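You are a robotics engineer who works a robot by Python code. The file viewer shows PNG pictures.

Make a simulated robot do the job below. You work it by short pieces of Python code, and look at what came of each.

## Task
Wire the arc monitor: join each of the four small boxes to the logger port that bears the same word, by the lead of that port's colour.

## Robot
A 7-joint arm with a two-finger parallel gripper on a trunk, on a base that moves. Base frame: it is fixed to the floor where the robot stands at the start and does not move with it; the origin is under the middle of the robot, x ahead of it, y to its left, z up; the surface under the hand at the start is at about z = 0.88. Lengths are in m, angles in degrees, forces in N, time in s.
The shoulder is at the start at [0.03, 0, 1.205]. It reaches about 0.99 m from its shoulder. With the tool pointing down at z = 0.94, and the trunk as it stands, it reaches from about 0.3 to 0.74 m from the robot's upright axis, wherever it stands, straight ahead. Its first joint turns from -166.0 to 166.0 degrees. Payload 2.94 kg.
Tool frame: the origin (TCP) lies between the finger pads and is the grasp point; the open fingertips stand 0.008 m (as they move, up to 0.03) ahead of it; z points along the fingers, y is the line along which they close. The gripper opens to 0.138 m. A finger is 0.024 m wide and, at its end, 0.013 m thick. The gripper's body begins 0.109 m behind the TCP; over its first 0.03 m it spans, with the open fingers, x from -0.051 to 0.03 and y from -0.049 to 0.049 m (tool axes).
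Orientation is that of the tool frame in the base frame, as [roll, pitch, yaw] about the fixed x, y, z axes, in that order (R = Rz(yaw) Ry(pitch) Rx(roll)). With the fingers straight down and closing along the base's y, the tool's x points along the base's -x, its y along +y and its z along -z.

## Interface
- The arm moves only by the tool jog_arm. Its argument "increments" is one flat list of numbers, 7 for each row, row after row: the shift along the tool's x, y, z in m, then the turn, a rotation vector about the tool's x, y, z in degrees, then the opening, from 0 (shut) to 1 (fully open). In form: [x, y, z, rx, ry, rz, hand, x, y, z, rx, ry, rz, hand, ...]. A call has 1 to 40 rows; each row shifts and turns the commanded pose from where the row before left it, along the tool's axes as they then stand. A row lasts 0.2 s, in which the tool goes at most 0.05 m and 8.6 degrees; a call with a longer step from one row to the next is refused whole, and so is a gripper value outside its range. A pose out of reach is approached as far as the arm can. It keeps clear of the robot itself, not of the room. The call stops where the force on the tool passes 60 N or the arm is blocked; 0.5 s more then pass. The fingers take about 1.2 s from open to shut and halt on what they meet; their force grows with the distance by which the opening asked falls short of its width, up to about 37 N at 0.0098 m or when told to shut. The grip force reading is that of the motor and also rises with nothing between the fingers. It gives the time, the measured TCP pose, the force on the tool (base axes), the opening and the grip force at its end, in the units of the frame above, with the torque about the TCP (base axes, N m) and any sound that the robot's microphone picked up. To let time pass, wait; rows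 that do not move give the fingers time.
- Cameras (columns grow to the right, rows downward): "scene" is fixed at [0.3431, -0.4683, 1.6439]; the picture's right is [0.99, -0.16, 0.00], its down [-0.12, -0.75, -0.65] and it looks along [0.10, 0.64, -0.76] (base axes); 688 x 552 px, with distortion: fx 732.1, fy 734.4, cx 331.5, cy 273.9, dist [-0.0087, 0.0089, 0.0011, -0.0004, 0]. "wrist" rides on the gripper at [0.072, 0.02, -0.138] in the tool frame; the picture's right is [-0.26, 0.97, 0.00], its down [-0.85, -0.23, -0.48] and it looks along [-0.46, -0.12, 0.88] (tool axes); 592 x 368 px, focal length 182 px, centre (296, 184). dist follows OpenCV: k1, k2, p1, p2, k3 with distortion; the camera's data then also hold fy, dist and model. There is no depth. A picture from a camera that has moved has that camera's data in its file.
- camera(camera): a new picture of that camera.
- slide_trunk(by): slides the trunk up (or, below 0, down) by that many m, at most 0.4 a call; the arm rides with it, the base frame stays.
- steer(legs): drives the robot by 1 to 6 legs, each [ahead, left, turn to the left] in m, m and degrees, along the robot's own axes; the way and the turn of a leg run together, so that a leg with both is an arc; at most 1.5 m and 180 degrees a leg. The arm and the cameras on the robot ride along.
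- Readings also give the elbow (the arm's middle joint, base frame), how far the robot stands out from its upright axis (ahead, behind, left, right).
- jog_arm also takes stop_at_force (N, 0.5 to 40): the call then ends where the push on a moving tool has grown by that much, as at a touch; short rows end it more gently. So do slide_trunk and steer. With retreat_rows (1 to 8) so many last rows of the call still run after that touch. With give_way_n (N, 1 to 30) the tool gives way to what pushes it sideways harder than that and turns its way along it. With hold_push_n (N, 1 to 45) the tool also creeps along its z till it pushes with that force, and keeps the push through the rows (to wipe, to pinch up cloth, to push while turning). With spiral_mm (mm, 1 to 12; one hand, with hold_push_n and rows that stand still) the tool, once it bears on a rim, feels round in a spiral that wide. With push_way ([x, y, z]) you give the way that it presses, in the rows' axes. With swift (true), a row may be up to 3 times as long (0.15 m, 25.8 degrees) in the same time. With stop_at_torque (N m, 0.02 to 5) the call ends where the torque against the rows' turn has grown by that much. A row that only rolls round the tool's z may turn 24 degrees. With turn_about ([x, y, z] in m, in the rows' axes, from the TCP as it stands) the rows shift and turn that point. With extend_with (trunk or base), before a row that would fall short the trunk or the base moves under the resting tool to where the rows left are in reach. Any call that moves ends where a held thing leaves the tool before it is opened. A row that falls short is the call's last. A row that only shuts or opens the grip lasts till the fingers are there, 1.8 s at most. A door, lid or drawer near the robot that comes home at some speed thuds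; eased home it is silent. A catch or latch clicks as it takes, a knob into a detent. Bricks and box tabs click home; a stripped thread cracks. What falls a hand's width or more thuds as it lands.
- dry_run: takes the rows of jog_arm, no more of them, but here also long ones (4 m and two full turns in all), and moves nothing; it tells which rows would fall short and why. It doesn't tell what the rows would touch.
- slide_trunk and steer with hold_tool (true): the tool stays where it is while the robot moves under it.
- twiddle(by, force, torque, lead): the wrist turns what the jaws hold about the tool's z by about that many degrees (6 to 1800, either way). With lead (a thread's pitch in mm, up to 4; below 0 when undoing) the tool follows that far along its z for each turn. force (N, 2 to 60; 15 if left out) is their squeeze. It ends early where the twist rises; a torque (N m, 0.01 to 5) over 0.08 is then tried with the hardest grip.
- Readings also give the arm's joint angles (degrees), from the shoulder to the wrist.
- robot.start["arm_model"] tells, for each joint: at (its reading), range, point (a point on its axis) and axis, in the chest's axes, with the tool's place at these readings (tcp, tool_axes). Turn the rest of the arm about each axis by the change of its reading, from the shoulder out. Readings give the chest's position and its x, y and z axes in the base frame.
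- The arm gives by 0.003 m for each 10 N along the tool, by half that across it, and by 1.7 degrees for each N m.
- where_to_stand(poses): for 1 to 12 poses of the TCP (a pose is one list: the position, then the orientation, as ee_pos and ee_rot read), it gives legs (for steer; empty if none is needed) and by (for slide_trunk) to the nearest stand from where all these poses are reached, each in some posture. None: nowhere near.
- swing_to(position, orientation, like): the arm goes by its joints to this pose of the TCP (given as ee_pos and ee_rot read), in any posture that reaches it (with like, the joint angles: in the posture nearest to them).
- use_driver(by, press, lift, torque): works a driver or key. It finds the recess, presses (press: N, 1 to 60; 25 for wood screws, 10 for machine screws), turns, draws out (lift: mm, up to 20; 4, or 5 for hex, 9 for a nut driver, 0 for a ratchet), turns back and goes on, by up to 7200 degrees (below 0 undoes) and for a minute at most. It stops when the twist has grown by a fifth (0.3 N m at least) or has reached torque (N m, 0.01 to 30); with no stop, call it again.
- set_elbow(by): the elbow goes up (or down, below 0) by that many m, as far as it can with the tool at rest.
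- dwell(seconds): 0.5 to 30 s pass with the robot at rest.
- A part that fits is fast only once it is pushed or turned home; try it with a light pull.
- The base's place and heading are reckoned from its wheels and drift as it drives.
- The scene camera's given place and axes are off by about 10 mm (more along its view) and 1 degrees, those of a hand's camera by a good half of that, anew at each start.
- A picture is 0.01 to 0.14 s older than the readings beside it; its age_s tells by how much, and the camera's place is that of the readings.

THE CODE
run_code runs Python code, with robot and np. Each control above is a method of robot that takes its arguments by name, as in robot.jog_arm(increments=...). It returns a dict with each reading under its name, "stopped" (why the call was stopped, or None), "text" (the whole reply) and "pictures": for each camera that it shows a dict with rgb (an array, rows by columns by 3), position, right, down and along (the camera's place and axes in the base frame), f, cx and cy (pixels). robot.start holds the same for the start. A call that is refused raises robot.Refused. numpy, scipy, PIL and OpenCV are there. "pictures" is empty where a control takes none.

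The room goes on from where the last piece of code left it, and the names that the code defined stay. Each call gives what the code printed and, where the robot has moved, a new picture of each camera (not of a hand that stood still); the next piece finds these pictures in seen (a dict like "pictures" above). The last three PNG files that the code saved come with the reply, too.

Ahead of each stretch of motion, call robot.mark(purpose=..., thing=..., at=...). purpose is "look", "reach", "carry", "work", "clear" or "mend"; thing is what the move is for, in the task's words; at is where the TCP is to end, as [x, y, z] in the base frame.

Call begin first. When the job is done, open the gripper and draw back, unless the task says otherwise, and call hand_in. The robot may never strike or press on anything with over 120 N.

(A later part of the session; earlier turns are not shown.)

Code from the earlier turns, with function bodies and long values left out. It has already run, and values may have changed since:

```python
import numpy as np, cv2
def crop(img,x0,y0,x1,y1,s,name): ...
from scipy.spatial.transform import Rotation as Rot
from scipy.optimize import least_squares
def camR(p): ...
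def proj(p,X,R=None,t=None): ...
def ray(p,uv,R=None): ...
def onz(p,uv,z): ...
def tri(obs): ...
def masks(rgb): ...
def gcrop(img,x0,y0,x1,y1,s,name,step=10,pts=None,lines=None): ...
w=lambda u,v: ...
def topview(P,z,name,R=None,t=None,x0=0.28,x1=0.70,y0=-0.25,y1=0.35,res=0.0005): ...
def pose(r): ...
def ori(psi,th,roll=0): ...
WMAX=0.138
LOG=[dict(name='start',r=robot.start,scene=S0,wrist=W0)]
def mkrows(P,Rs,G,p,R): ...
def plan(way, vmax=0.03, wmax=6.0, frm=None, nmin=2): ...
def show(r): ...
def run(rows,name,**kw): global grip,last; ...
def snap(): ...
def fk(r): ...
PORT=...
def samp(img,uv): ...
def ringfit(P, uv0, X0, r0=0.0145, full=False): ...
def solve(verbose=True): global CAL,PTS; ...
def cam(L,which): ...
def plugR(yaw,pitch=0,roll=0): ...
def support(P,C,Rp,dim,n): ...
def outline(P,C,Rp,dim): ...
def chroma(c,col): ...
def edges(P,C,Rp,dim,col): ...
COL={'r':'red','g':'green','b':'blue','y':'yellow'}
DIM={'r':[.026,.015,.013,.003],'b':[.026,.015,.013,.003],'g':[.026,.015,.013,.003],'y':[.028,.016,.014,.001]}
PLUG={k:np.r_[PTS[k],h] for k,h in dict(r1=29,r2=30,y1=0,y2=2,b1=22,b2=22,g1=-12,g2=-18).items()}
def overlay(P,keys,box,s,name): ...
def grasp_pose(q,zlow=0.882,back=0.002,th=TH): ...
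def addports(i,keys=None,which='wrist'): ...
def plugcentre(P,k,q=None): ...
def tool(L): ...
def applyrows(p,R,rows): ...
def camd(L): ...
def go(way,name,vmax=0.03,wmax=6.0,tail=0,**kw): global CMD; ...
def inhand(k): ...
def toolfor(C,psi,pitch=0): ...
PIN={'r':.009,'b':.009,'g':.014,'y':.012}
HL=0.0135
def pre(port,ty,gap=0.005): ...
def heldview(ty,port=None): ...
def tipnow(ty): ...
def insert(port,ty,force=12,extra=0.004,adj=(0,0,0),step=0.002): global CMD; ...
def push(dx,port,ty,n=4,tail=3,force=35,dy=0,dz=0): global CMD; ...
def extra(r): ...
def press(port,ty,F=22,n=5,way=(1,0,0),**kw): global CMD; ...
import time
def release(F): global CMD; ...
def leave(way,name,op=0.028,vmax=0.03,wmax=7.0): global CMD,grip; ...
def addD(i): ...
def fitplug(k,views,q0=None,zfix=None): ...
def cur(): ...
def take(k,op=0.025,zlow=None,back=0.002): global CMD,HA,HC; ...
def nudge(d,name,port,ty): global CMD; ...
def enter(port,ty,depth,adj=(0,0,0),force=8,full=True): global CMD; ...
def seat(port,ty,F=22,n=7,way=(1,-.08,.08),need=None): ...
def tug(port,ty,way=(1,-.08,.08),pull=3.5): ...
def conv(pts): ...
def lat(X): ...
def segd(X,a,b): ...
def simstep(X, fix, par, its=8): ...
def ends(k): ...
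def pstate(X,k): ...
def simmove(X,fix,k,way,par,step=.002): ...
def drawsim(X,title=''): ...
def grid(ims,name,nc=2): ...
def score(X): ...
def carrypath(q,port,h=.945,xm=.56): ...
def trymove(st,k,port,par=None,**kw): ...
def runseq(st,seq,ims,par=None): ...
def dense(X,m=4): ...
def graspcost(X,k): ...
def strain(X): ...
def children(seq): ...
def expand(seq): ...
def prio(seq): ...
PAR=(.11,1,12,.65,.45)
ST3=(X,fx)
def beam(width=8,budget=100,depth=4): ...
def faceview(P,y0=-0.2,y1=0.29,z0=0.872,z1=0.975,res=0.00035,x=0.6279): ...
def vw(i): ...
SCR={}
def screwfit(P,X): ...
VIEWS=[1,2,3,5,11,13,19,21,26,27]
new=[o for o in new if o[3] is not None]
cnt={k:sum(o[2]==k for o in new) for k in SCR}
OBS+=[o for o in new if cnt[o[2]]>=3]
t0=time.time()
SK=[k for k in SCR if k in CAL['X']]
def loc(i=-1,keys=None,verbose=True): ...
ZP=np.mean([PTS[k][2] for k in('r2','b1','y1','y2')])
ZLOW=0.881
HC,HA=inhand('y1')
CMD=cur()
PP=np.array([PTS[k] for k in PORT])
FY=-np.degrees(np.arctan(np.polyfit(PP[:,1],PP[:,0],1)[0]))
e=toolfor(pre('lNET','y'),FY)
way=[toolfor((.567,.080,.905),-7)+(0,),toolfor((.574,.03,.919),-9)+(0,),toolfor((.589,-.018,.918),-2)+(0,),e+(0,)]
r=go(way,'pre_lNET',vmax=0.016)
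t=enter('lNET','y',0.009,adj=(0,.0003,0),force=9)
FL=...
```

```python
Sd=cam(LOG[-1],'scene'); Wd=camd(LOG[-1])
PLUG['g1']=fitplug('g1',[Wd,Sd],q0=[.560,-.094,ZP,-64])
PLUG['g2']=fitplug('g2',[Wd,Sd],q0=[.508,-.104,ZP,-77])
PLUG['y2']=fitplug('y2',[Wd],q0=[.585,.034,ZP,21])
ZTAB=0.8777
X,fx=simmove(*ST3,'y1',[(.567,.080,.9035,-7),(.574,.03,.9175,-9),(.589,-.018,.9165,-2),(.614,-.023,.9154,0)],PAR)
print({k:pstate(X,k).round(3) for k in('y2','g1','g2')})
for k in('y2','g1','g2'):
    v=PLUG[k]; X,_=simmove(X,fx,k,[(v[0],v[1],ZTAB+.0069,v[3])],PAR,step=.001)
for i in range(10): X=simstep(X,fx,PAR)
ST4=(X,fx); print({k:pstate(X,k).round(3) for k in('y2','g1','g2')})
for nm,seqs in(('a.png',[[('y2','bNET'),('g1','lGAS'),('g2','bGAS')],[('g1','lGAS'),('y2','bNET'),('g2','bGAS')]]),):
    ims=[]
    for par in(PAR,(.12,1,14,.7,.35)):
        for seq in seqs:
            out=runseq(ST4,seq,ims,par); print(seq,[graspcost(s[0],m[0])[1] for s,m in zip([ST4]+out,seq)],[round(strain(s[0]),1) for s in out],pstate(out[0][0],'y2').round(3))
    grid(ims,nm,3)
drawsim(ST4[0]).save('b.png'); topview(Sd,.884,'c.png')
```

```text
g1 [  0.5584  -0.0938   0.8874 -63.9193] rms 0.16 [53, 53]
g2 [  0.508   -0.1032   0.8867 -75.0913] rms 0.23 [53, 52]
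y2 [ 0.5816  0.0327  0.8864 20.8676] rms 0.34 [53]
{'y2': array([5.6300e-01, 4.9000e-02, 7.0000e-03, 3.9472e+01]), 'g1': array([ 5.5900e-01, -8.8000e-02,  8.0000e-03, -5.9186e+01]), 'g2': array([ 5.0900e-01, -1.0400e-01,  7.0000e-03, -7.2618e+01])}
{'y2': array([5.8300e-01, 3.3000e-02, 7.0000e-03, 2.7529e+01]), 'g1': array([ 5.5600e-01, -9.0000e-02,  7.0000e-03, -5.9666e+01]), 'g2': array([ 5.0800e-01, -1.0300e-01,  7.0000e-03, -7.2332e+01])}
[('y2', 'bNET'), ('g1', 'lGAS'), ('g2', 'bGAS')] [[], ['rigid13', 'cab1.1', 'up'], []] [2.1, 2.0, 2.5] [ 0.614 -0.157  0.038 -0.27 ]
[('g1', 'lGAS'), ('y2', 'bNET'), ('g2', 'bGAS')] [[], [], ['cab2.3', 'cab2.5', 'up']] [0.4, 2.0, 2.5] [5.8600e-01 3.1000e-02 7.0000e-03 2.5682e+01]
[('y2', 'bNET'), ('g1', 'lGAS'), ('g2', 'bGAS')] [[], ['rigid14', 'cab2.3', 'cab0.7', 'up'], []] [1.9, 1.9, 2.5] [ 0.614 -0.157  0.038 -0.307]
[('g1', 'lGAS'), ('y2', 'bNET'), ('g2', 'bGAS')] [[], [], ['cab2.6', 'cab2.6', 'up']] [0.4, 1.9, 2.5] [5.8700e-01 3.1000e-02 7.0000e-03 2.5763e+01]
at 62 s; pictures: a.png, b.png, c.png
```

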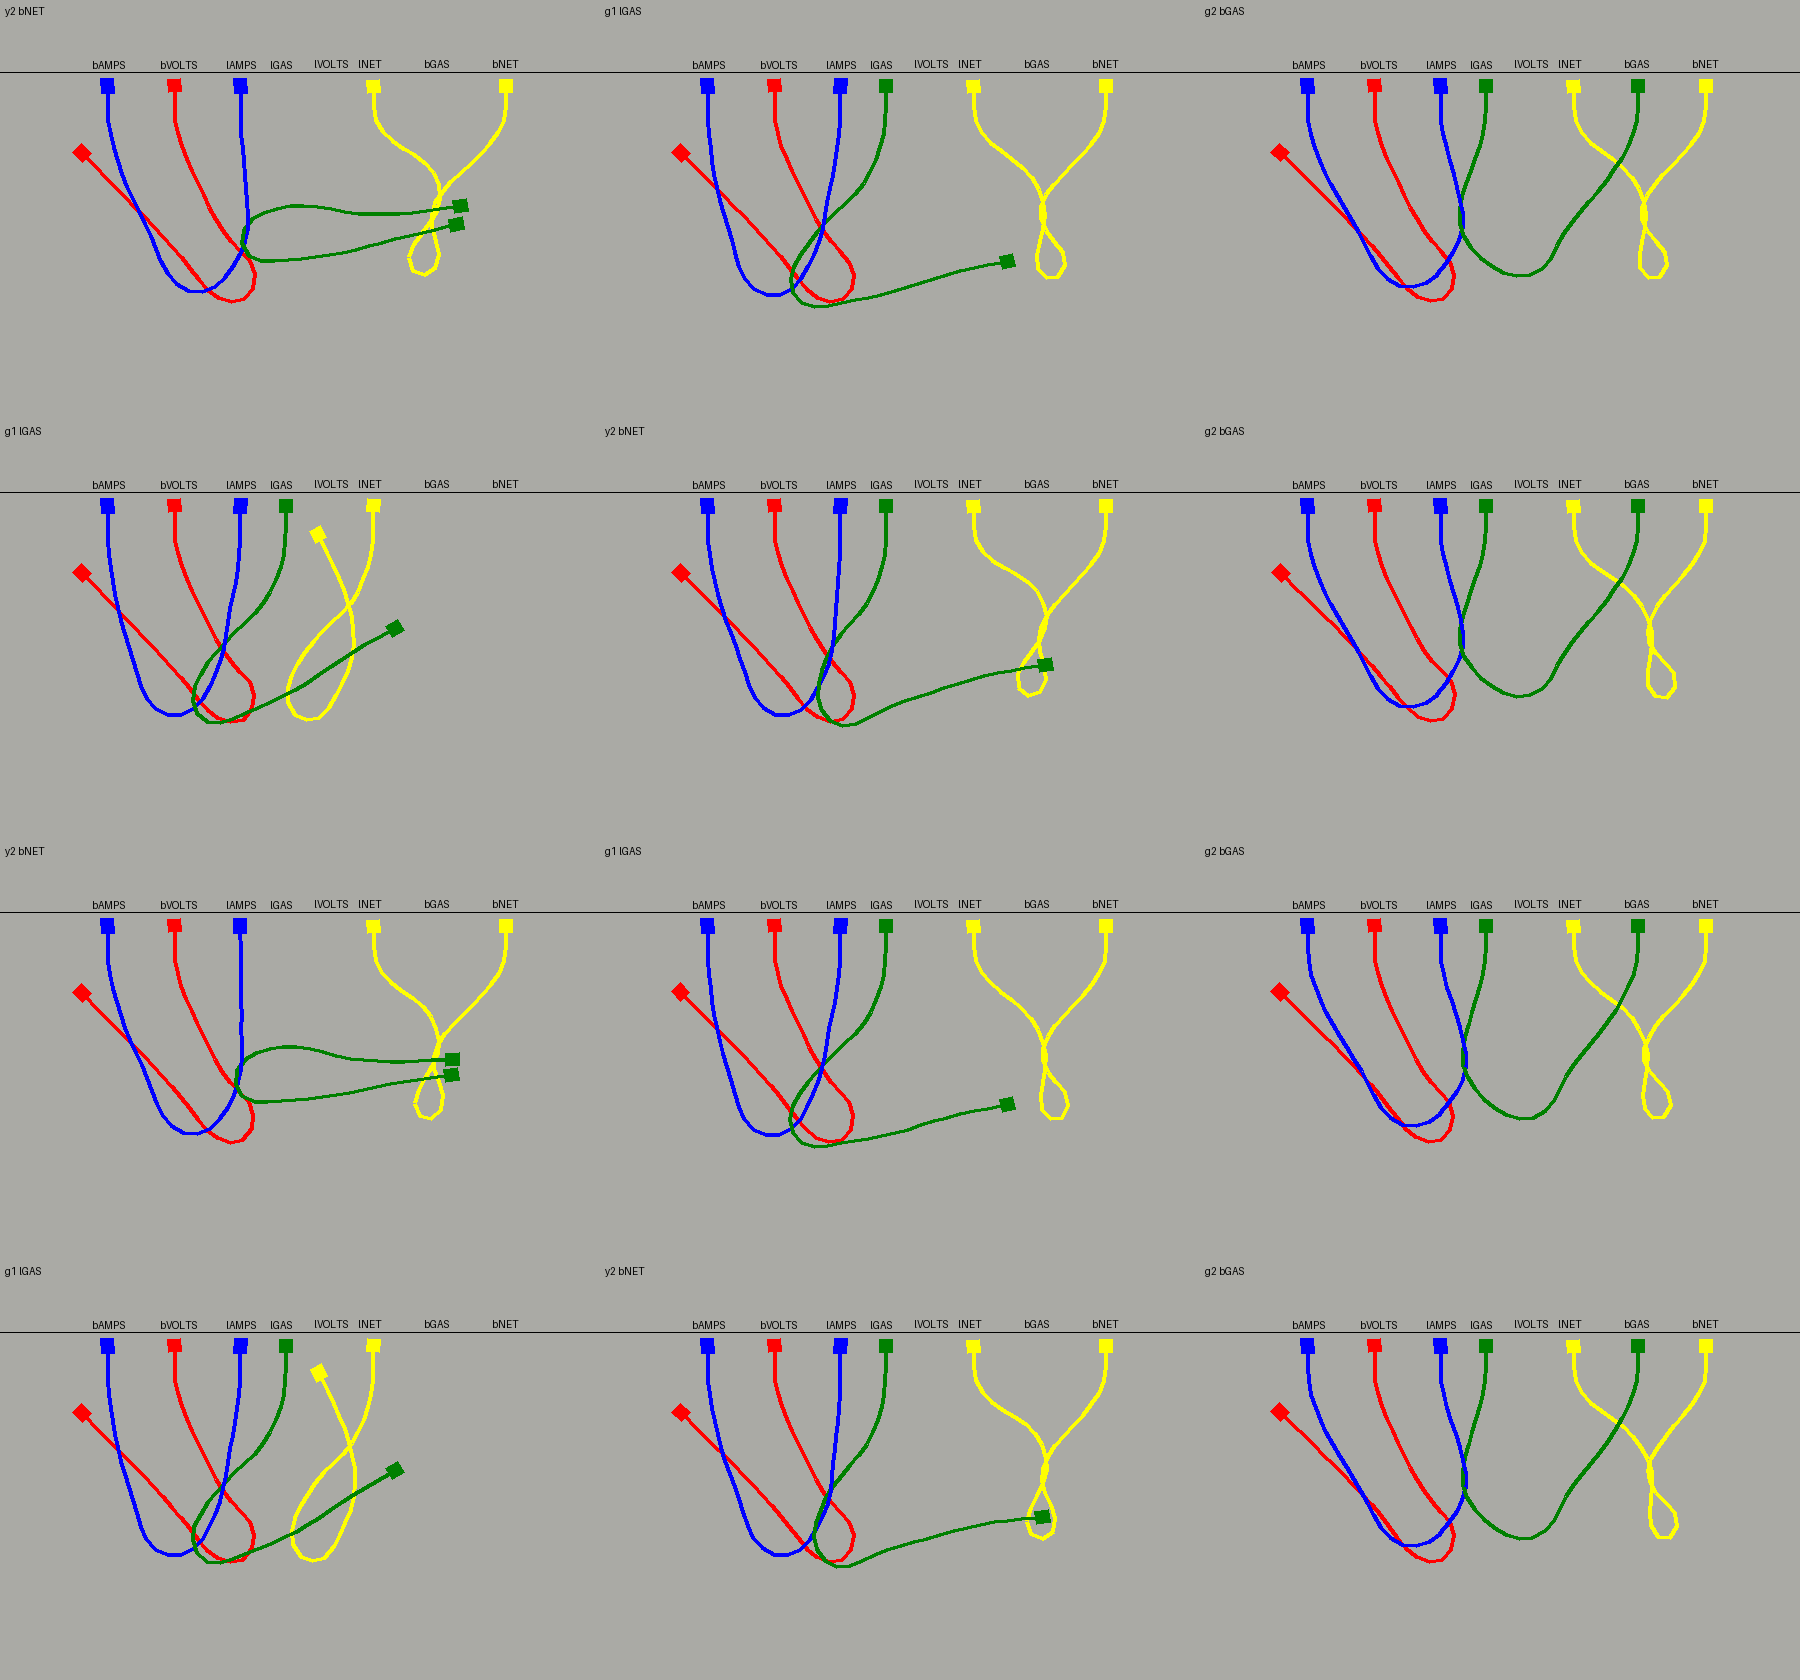

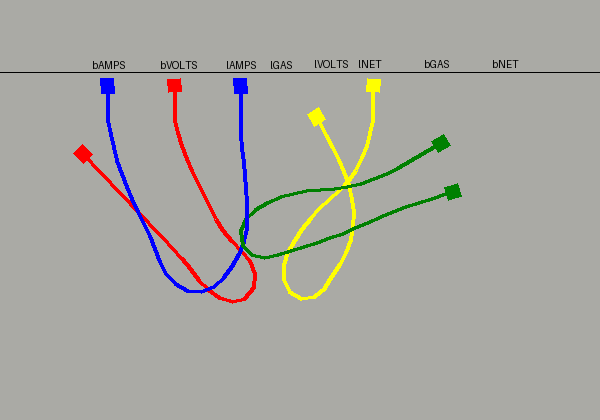

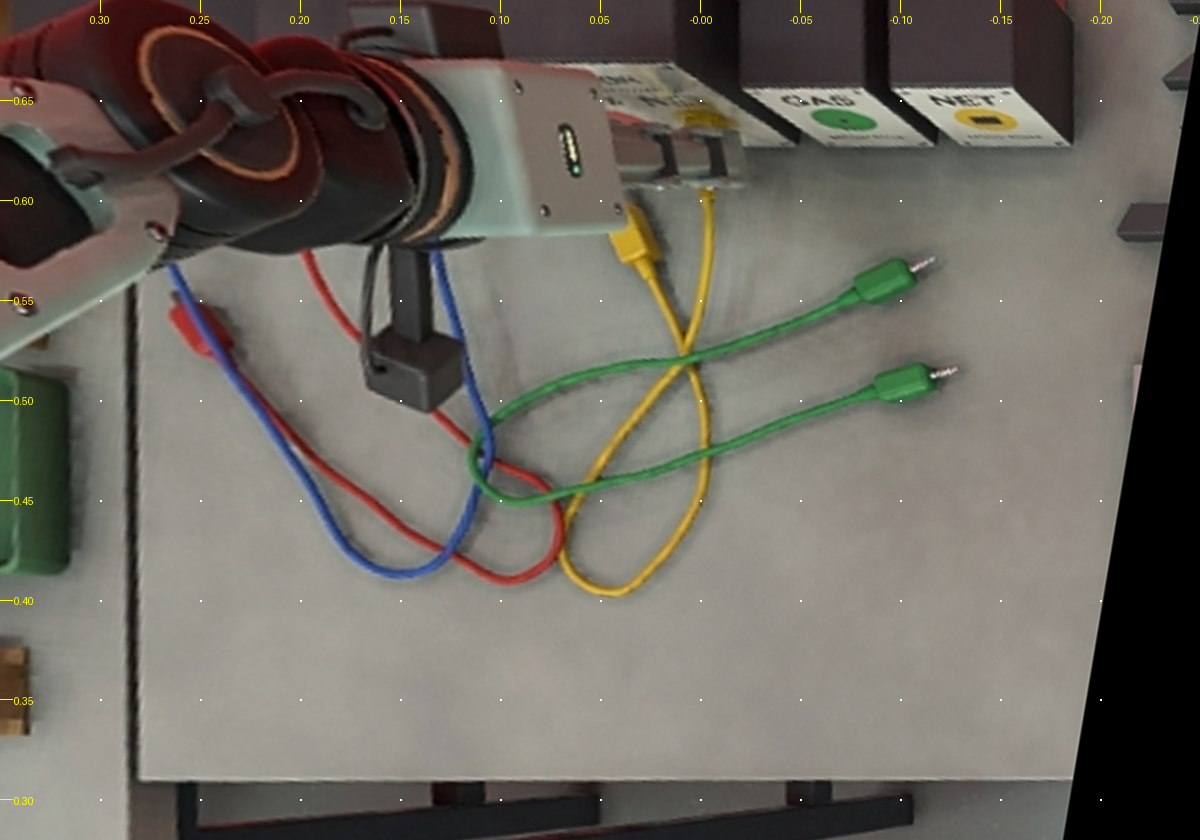

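```python
def plugview(P,q,ty,name,h=30,s=16):
    Rp=plugR(*q[3:]); a=Rp[:,0]; C=q[:3]; u,v=proj(P,C)[0].astype(int); o=outline(P,C,Rp,DIM[ty])[0]
    pts=proj(P,[C+a*(HL+PIN[ty]),C+a*HL,C-a*(HL+.011)])
    return gcrop(P['rgb'],u-h,v-h,u+h,v+h,s,name,lines=[np.r_[o,o[:1]]],pts=pts,step=5)
plugview(Sd,PLUG['g1'],'g','a.png'); plugview(Wd,PLUG['g1'],'g','b.png'); plugview(Sd,PLUG['g2'],'g','c.png')
```

```text
at 62 s; pictures: a.png, b.png, c.png
```

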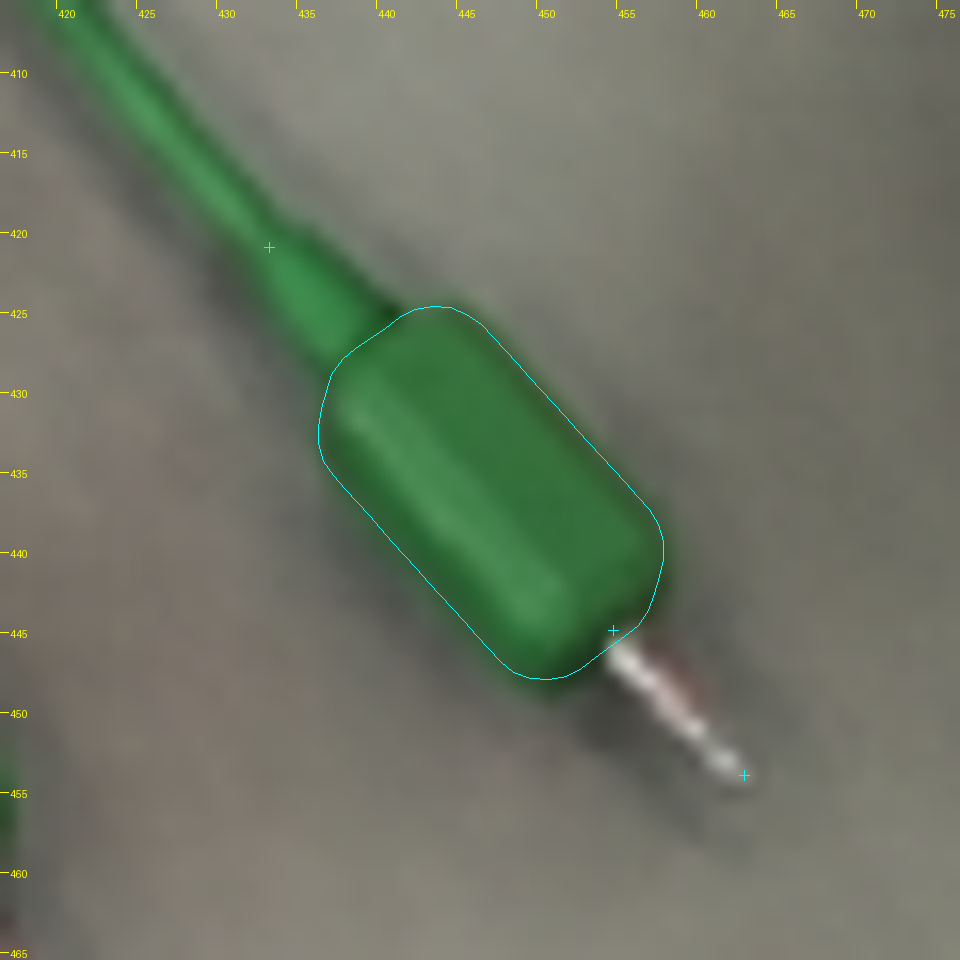

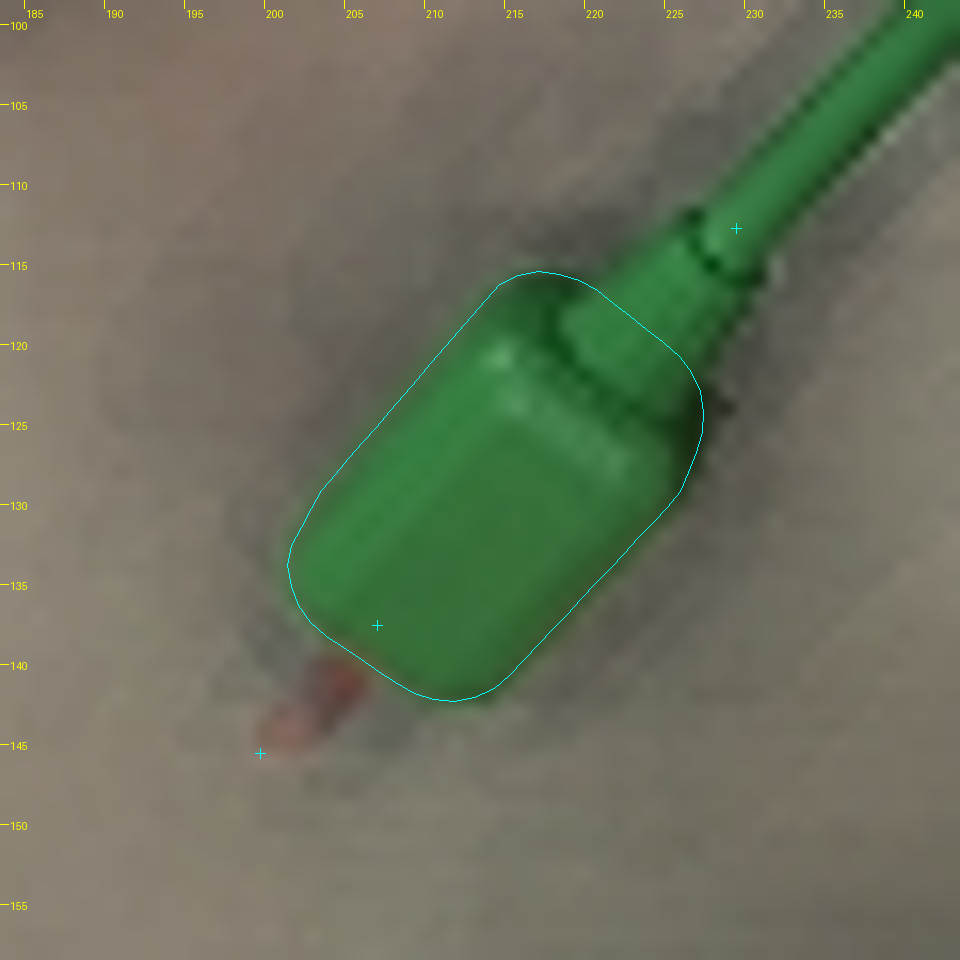

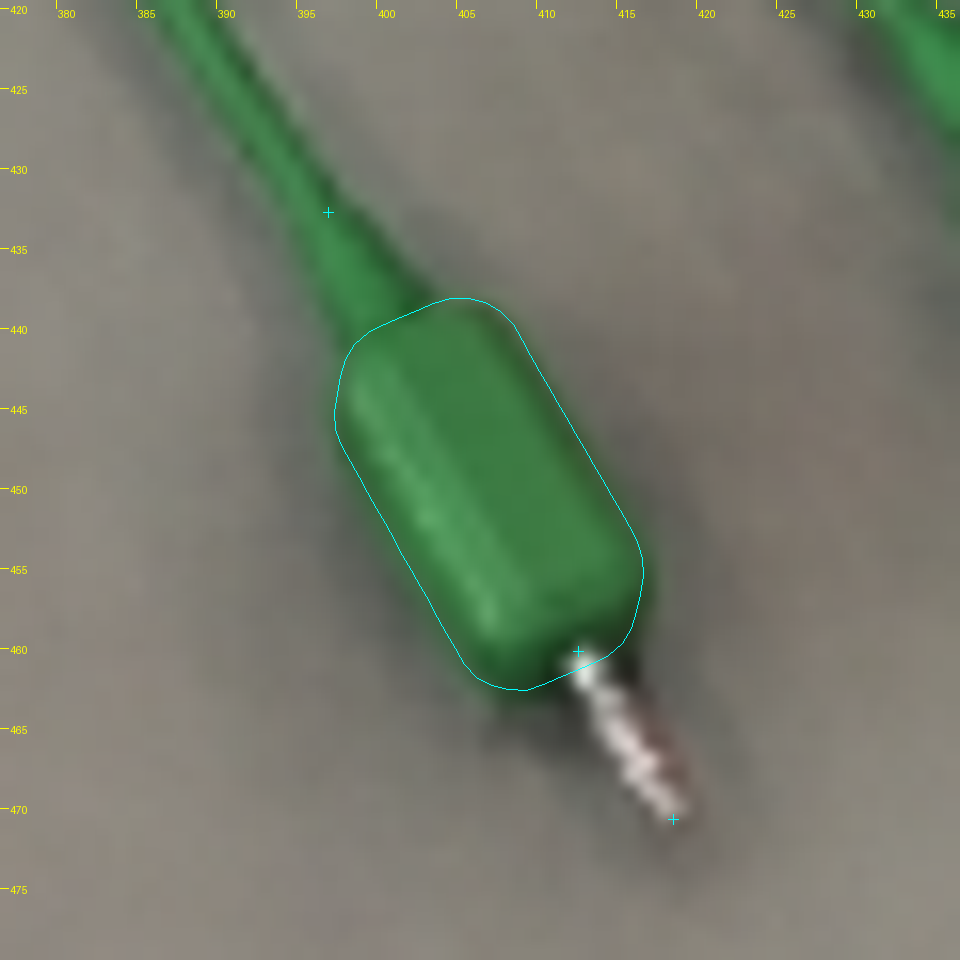

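```python
tp,e1=tri([(Sd,(463.2,454.0)),(Wd,(200.2,144.8))]); bt,e2=tri([(Sd,(433.5,421.2)),(Wd,(228.8,113.2))]); d=tp-bt
print(tp.round(4),e1,bt.round(4),e2,np.linalg.norm(d),np.degrees(np.arctan2(d[1],d[0])),np.degrees(np.arcsin(d[2]/np.linalg.norm(d))))
def fitplug5(k,views,q0):
    q=np.r_[q0[:4],0.]; dim=DIM[k[0]]
    for it in range(6):
        D=[(P,)+edges(P,q[:3],plugR(*q[3:]),dim,COL[k[0]]) for P in views]
        f=lambda x:np.concatenate([support(P,x[:3],plugR(*x[3:5]),dim,N)+x[5+j]-np.sum(E*N,1) for j,(P,E,N) in enumerate(D)]+[[x[4]/40]])
        s=least_squares(f,np.r_[q,np.zeros(len(D))],x_scale=[.001,.001,.001,2,2]+[1]*len(D),loss='soft_l1',f_scale=.3); q=s.x[:5]
    print(k,s.x.round(4),np.std(s.fun).round(2)); return q
q5=fitplug5('g1',[Sd,Wd],PLUG['g1']); fitplug5('g2',[Sd,Wd],PLUG['g2'])
release(FL); PLUG['g1'][3]=-64.5
gp,gR=grasp_pose(PLUG['g1'],zlow=ZLOW); g=0.027/WMAX; p,R=CMD
way=[(p+[-.02,-.018,.034],ori(-18,15),g),(gp+[.003,.008,.045],ori(-58,10),g),(gp+[0,0,.018],gR,g)]
print(robot.dry_run(increments=plan(way,frm=CMD))['text'])
robot.mark(purpose='reach',thing='green lead, first plug',at=gp.tolist())
S_prev,W_prev=Sd,Wd
r=leave(way,'pre_g1',op=0.027,vmax=0.02)
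Wd=camd(LOG[-1]); q5=fitplug5('g1',[S_prev,W_prev,Wd],PLUG['g1']); plugview(Wd,q5,'g','a.png')
```

```text
[ 0.5706 -0.1182  0.8864] [array([-0.3,  0.1]), array([0.2, 0.3])] [ 0.5476 -0.0724  0.888 ] [array([ 0., -0.]), array([-0., -0.])] 0.05131799303230201 -63.30401876290351 -1.7552139759607575
g1 [ 5.58400e-01 -9.38000e-02  8.87600e-01 -6.29994e+01 -3.92880e+00
 -1.43000e-02  1.77000e-02] 0.16
g2 [ 5.08100e-01 -1.03200e-01  8.86500e-01 -7.38546e+01  2.07700e-01
 -3.30000e-03  1.84500e-01] 0.17
every row is in reach
{'t': 66.7, 'stopped': None, 'ee_pos': [0.5563, -0.0883, 0.9312], 'ee_rot': [-179.7, 8.9, 115.4], 'contact_force': [-0.2, -0.3, -0.3], 'torque': [0.04, -0.01, -0.01], 'gripper_width': 0.0266, 'finger_force': 0.0, 'joint angles': [2.4, 41.9, -4.2, 99.3, -8.8, 34.8, 66.3], 'chest position': [-0.0008, -0.0005, 1.2046]}
loc 7 [ 0.01 -0.01  0.03] [-0.2  1.2 -0.2] rms 0.45
[]
rows 16 at [ 0.5562 -0.0873  0.9298] err mm [ 0.7  0.5 -0.7] deg [-0.05  0.26 -0.13]
g1 [ 5.58300e-01 -9.38000e-02  8.87900e-01 -6.27145e+01 -5.29770e+00
 -1.41000e-02  1.04000e-02  2.44000e-02] 0.16
at 67 s; pictures: scene, wrist, a.png
```

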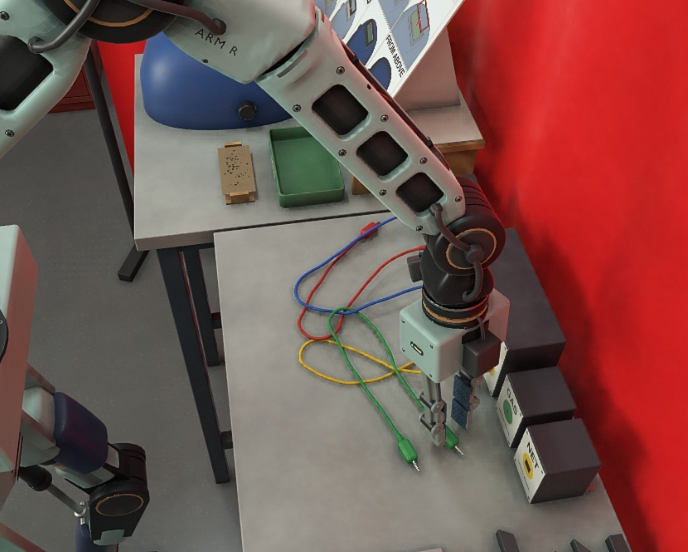

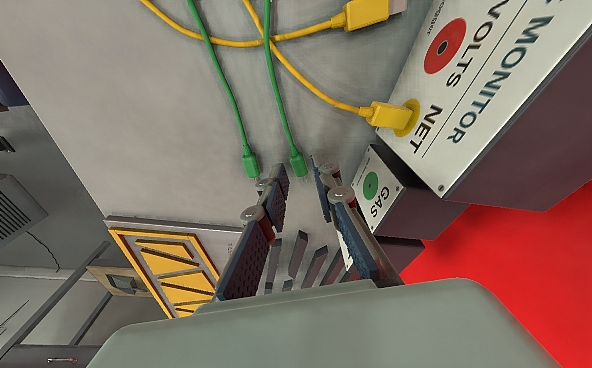

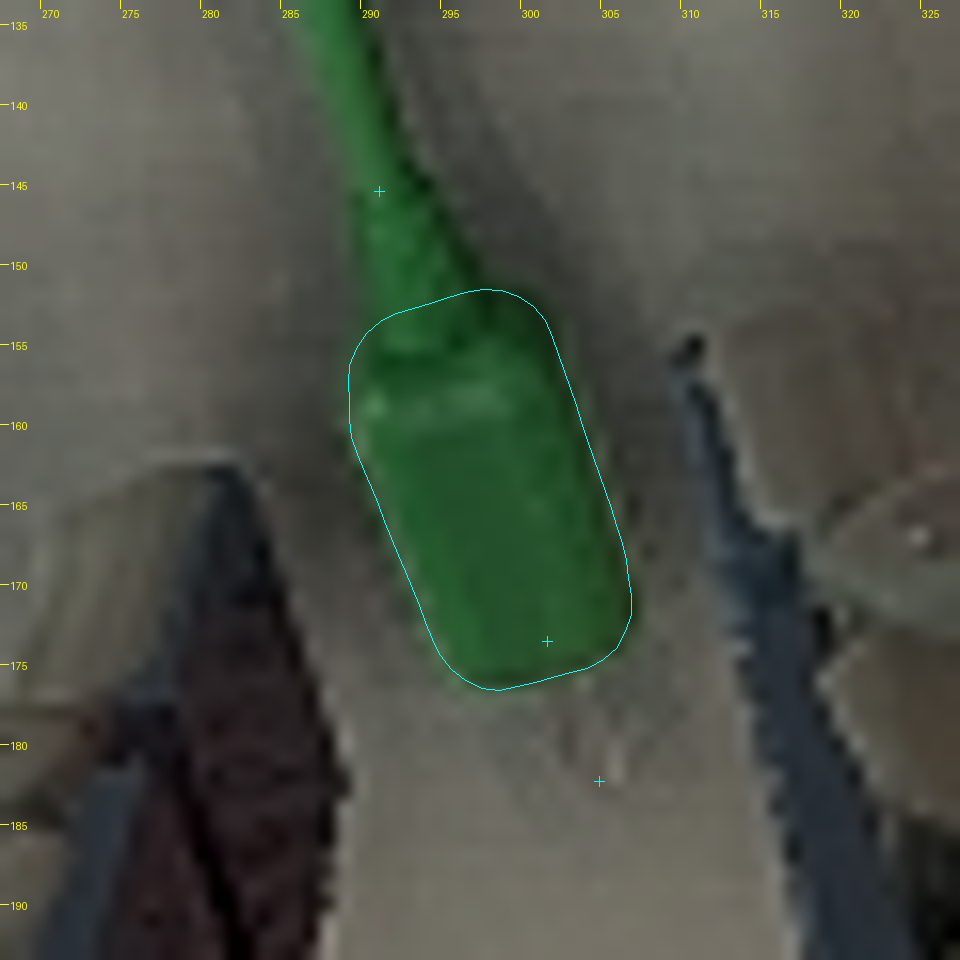

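```python
PLUG['g1']=np.r_[q5[:2],0.8875,-63.2]
take('g1',op=0.024,zlow=ZLOW+.0005)
HA=Rot.from_euler('y',3.5,degrees=True).as_matrix()@HA
p,R=cur(); print(HA,R@HA); heldview('g')
```

```text
{'t': 68.7, 'stopped': None, 'ee_pos': [0.5552, -0.0873, 0.9126], 'ee_rot': [-179.9, 9.0, 116.8], 'contact_force': [-0.5, -0.5, 0.5], 'torque': [-0.03, -0.05, -0.02], 'gripper_width': 0.0152, 'finger_force': 37.0, 'joint angles': [2.5, 43.6, -4.1, 99.7, -9.2, 32.5, 65.6], 'chest position': [-0.0007, -0.0003, 1.2046]}
loc 7 [ 0.03 -0.01  0.02] [ 0.   0.2 -0. ] rms 0.51
[]
at [ 0.5552 -0.0874  0.9128] err mm [-0.   0.4 -0.2]
in hand [-0.003  -0.0001  0.0261]
held [ 5.58300e-01 -9.38000e-02  8.87500e-01 -6.32995e+01  1.00000e-04] tip [ 0.5707 -0.1183  0.8875] None
[-0.97642124  0.          0.21587396] [ 0.44834717 -0.89177242 -0.06104726]
held [  0.5583  -0.0938   0.8875 -63.3086  -3.4999] tip [ 0.5707 -0.1183  0.8858] None
at 69 s; pictures: scene, wrist, a.png, b.png
```

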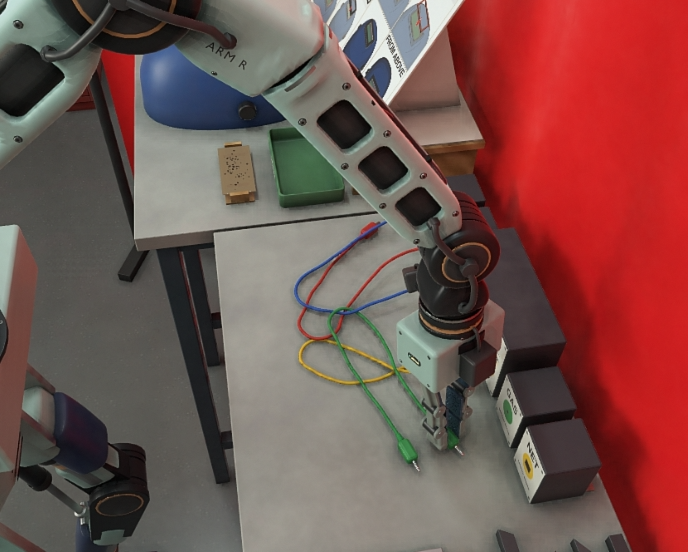

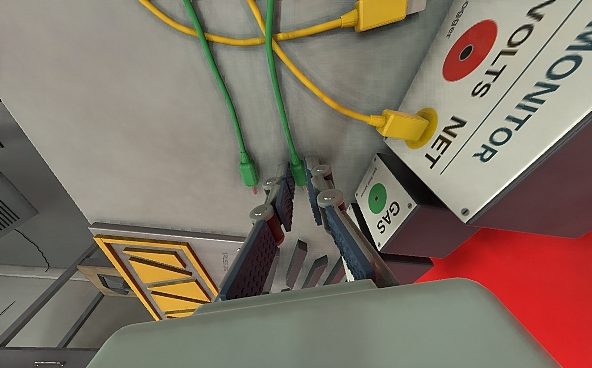

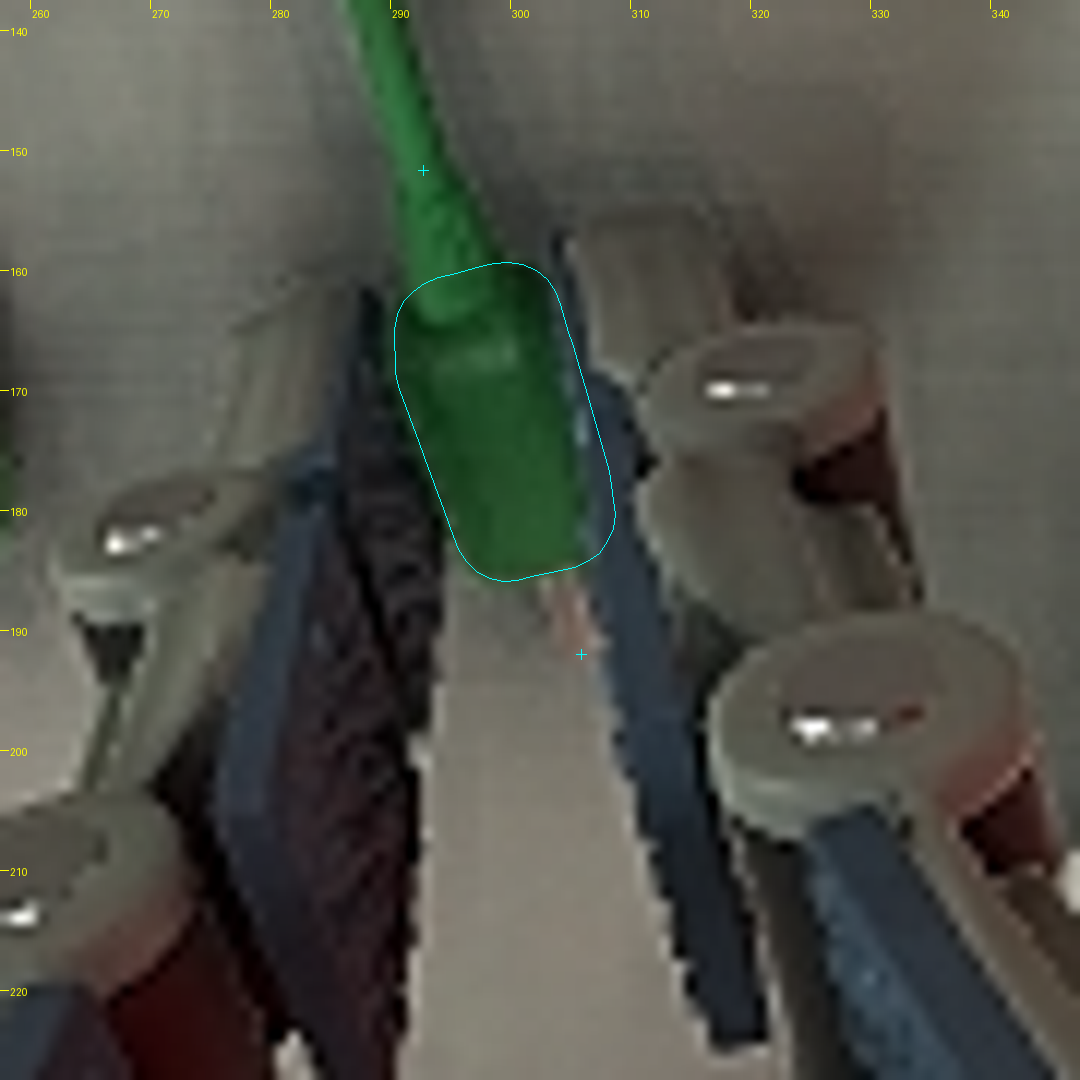

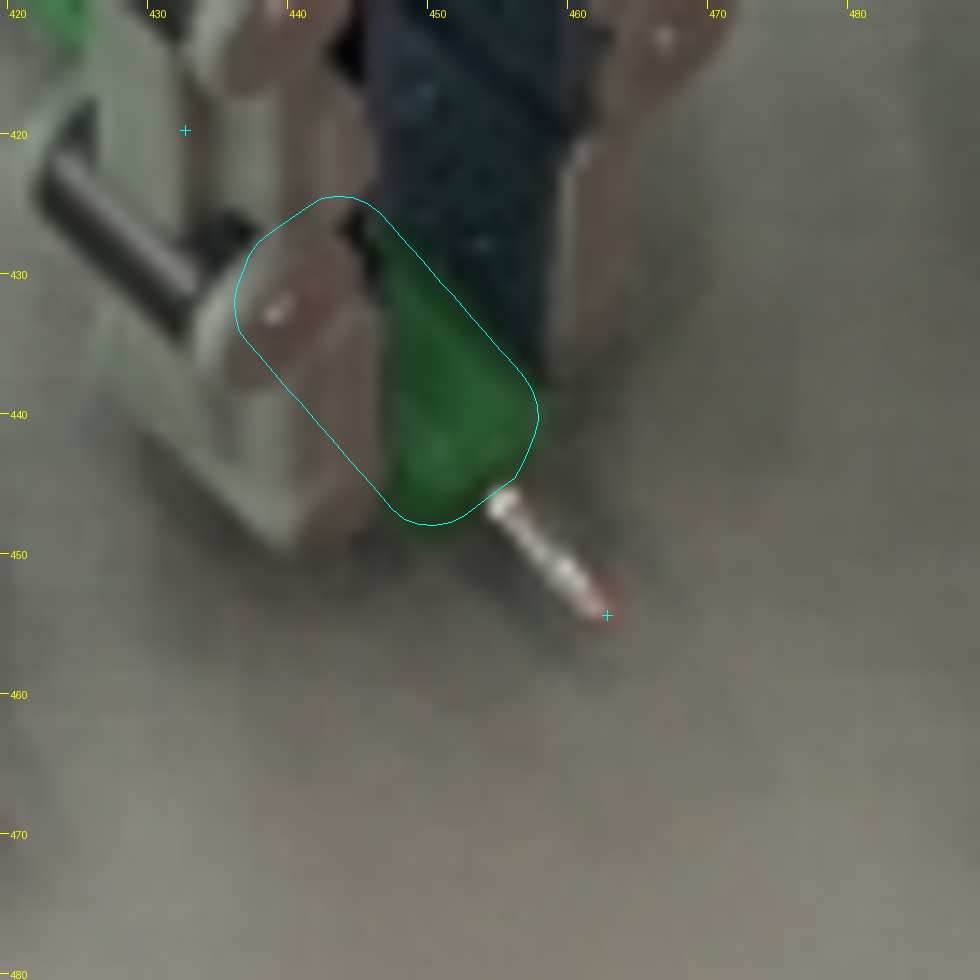

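```python
e=toolfor(pre('lGAS','g'),FY)
way=[toolfor((.557,-.090,.918),-57)+(0,),toolfor((.557,-.04,.950),-31)+(0,),toolfor((.560,.035,.944),-7)+(0,),toolfor((.581,.063,.921),0)+(0,),e+(0,)]
print(robot.dry_run(increments=plan(way,0.02,6,frm=CMD))['text'])
robot.mark(purpose='carry',thing='green lead, first plug, to the logger GAS port',at=e[0].tolist())
r=go(way,'pre_lGAS',vmax=0.02); extra(r)
heldview('g','lGAS'); topview(cam(LOG[-1],'scene'),0.884,'c.png')
```

```text
every row is in reach
{'t': 72.6, 'stopped': None, 'ee_pos': [0.5862, 0.0648, 0.9417], 'ee_rot': [179.9, 12.6, -179.6], 'contact_force': [0.2, 0.0, 0.1], 'torque': [0.02, 0.04, 0.02], 'gripper_width': 0.0152, 'finger_force': 37.0, 'joint angles': [3.5, 40.5, 14.4, 101.9, -23.4, 27.7, 25.9], 'chest position': [-0.0007, -0.0003, 1.2045]}
loc 18 [-0.02  0.01 -0.05] [ 0.  -0.2 -0.6] rms 0.31
rows 17 at [0.5853 0.0649 0.9412] err mm [-1.1  0.1 -0.7] deg [-0.   -0.18  0.24]
[]
held [0.594  0.0649 0.9163 0.3358 0.1786] tip [0.6215 0.0651 0.9164] [0.6275 0.0648 0.917 ]
at 73 s; pictures: scene, wrist, a.png, b.png, c.png
```

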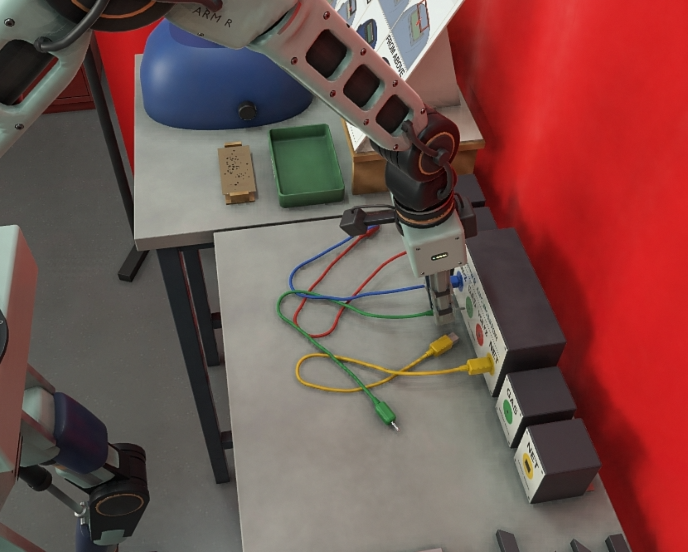

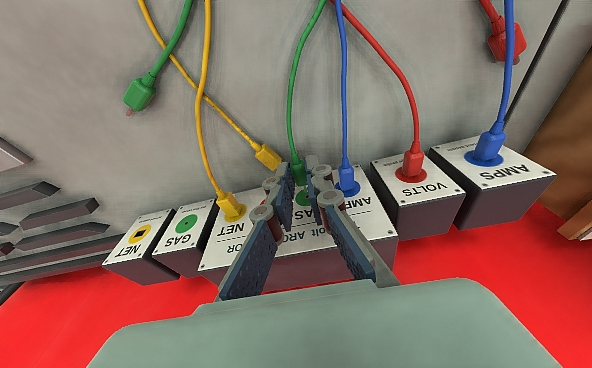

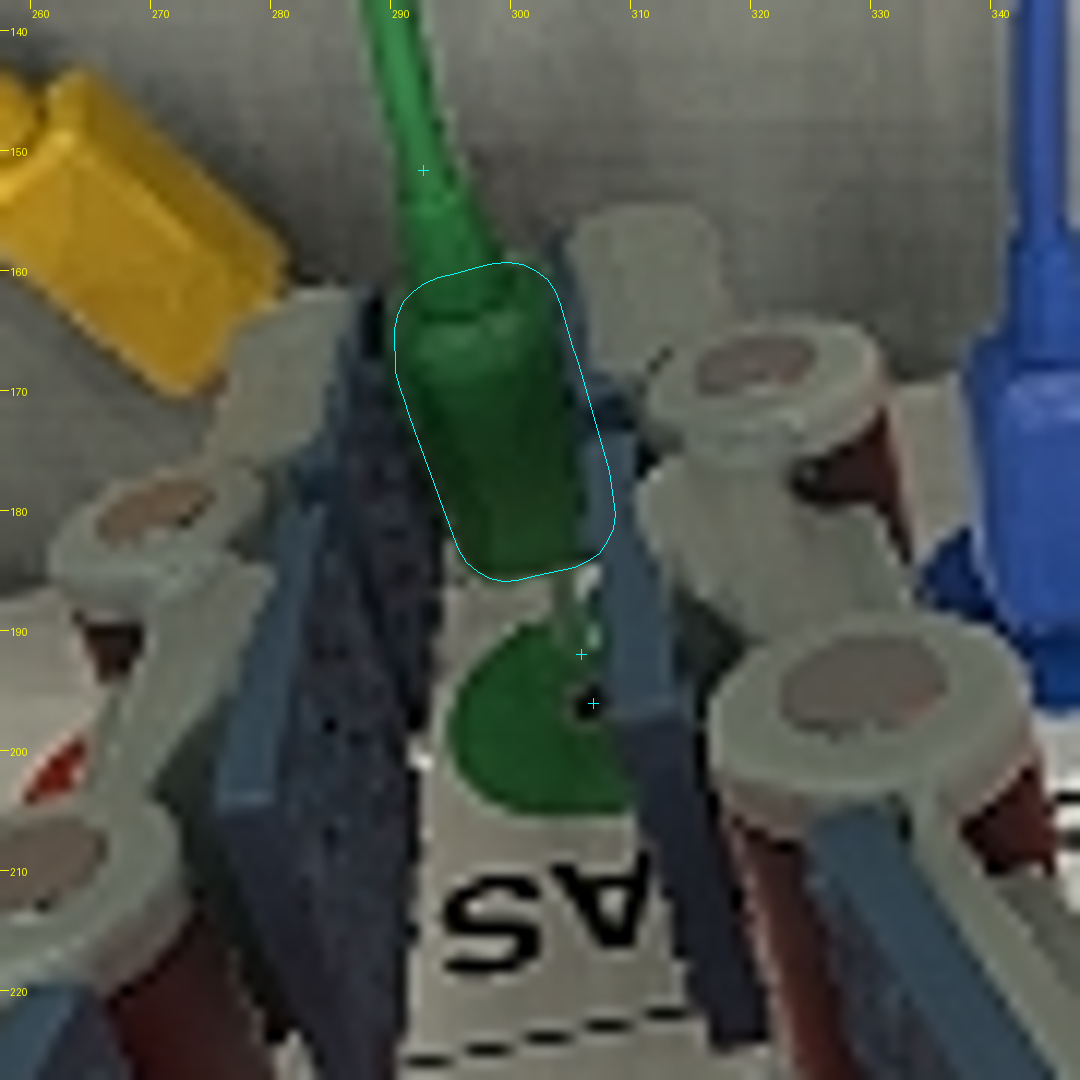

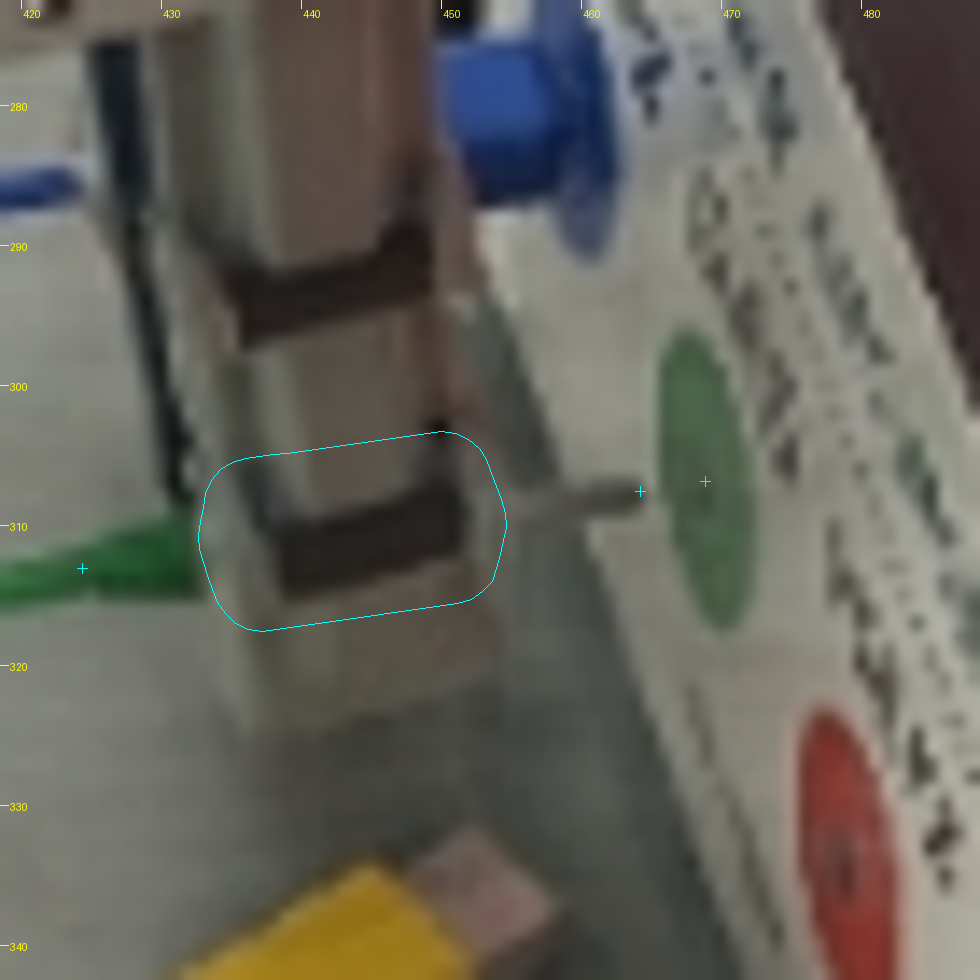

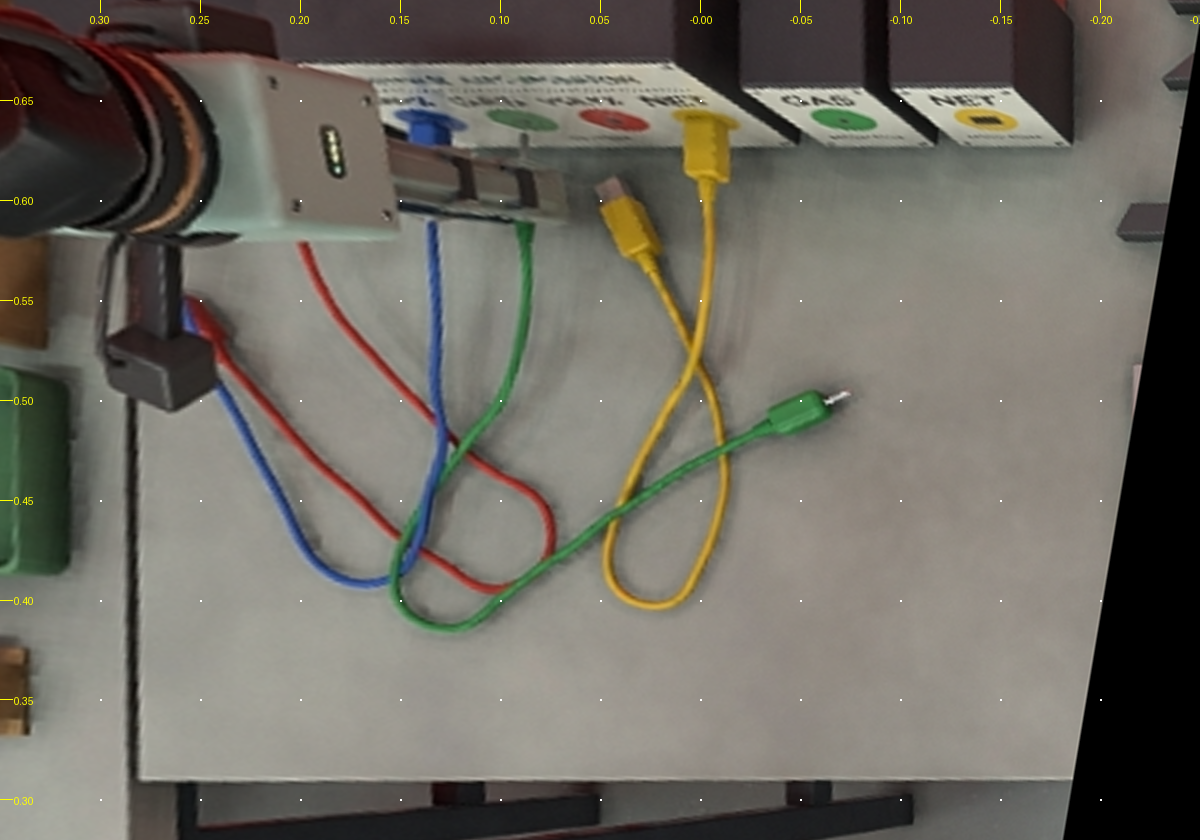

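```python
t=enter('lGAS','g',0.011,adj=(0,0,.0002),force=9)
if t[0]>0.003:
    if seat('lGAS','g',n=7,way=(1,-.04,.08),need=.012): FL=tug('lGAS','g',way=(1,-.04,.08),pull=3)
heldview('g','lGAS'); topview(cam(LOG[-1],'scene'),0.884,'c.png')
```

```text
to port mm [ 6.  -0.3  0.8]
{'t': 74.7, 'stopped': None, 'ee_pos': [0.5991, 0.0649, 0.9439], 'ee_rot': [180.0, 12.1, -179.6], 'contact_force': [-5.5, 1.2, 2.6], 'torque': [0.03, 0.08, 0.04], 'gripper_width': 0.0152, 'finger_force': 37.2, 'joint angles': [4.0, 42.3, 15.0, 98.2, -22.8, 30.2, 24.5], 'chest position': [-0.0011, 0.0004, 1.204]}
loc 18 [ 0.06 -0.06  0.01] [-0.2  0.2 -0.2] rms 0.39
[]
tip rel port mm [7.  0.2 0.6]
{'t': 76.2, 'stopped': None, 'ee_pos': [0.6058, 0.0649, 0.943], 'ee_rot': [-179.8, 11.2, -179.6], 'contact_force': [-22.1, 0.7, 5.0], 'torque': [0.03, 0.25, -0.02], 'gripper_width': 0.0152, 'finger_force': 36.4, 'joint angles': [4.2, 43.7, 15.5, 95.2, -22.2, 32.9, 23.5], 'chest position': [-0.003, -0.0007, 1.2052]}
loc 17 [ 0.04 -0.03 -0.02] [0.3 0.4 0.1] rms 0.33
['mean force: [-15.7, 0.93, 3.37]', 'heard: snap']
tip rel port mm [13.   0.2  0.5]
SEATED
{'t': 77.3, 'stopped': None, 'ee_pos': [0.6051, 0.0639, 0.9437], 'ee_rot': [180.0, 12.6, -179.7], 'contact_force': [-2.1, 0.0, 1.6], 'torque': [-0.02, 0.01, -0.03], 'gripper_width': 0.0152, 'finger_force': 36.8, 'joint angles': [3.8, 42.7, 14.8, 97.4, -22.7, 30.3, 24.4], 'chest position': [0.0005, 0.0, 1.2037]}
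loc 17 [ 0.06  0.01 -0.01] [-0.3  0.3  0.1] rms 0.28
['mean force: [-7.61, 0.83, 2.46]']
tip rel port mm [13.1  0.2  0.7]
{'t': 78.3, 'stopped': None, 'ee_pos': [0.605, 0.0639, 0.9435], 'ee_rot': [180.0, 12.8, -179.7], 'contact_force': [3.3, 1.1, 1.2], 'torque': [0.05, -0.07, 0.02], 'gripper_width': 0.0152, 'finger_force': 36.6, 'joint angles': [3.8, 42.4, 14.7, 97.9, -22.8, 29.6, 24.5], 'chest position': [0.001, 0.0001, 1.2037]}
loc 17 [ 0.05 -0.02  0.  ] [-0.4  0.2 -0.8] rms 0.28
['contact_force: [3.3, 1.1, 1.2]', 'mean force: [3.57, 1.41, 0.82]', 'torque: [0.05, -0.07, 0.02]', 'gripper_width: 0.0152', 'finger_force: 36.6']
tip rel port mm [13.   0.1  0.7]
held [0.613  0.0648 0.9176 0.3389 0.323 ] tip [0.6405 0.0649 0.9177] [0.6275 0.0648 0.917 ]
at 78 s; pictures: scene, wrist, a.png, b.png, c.png
```

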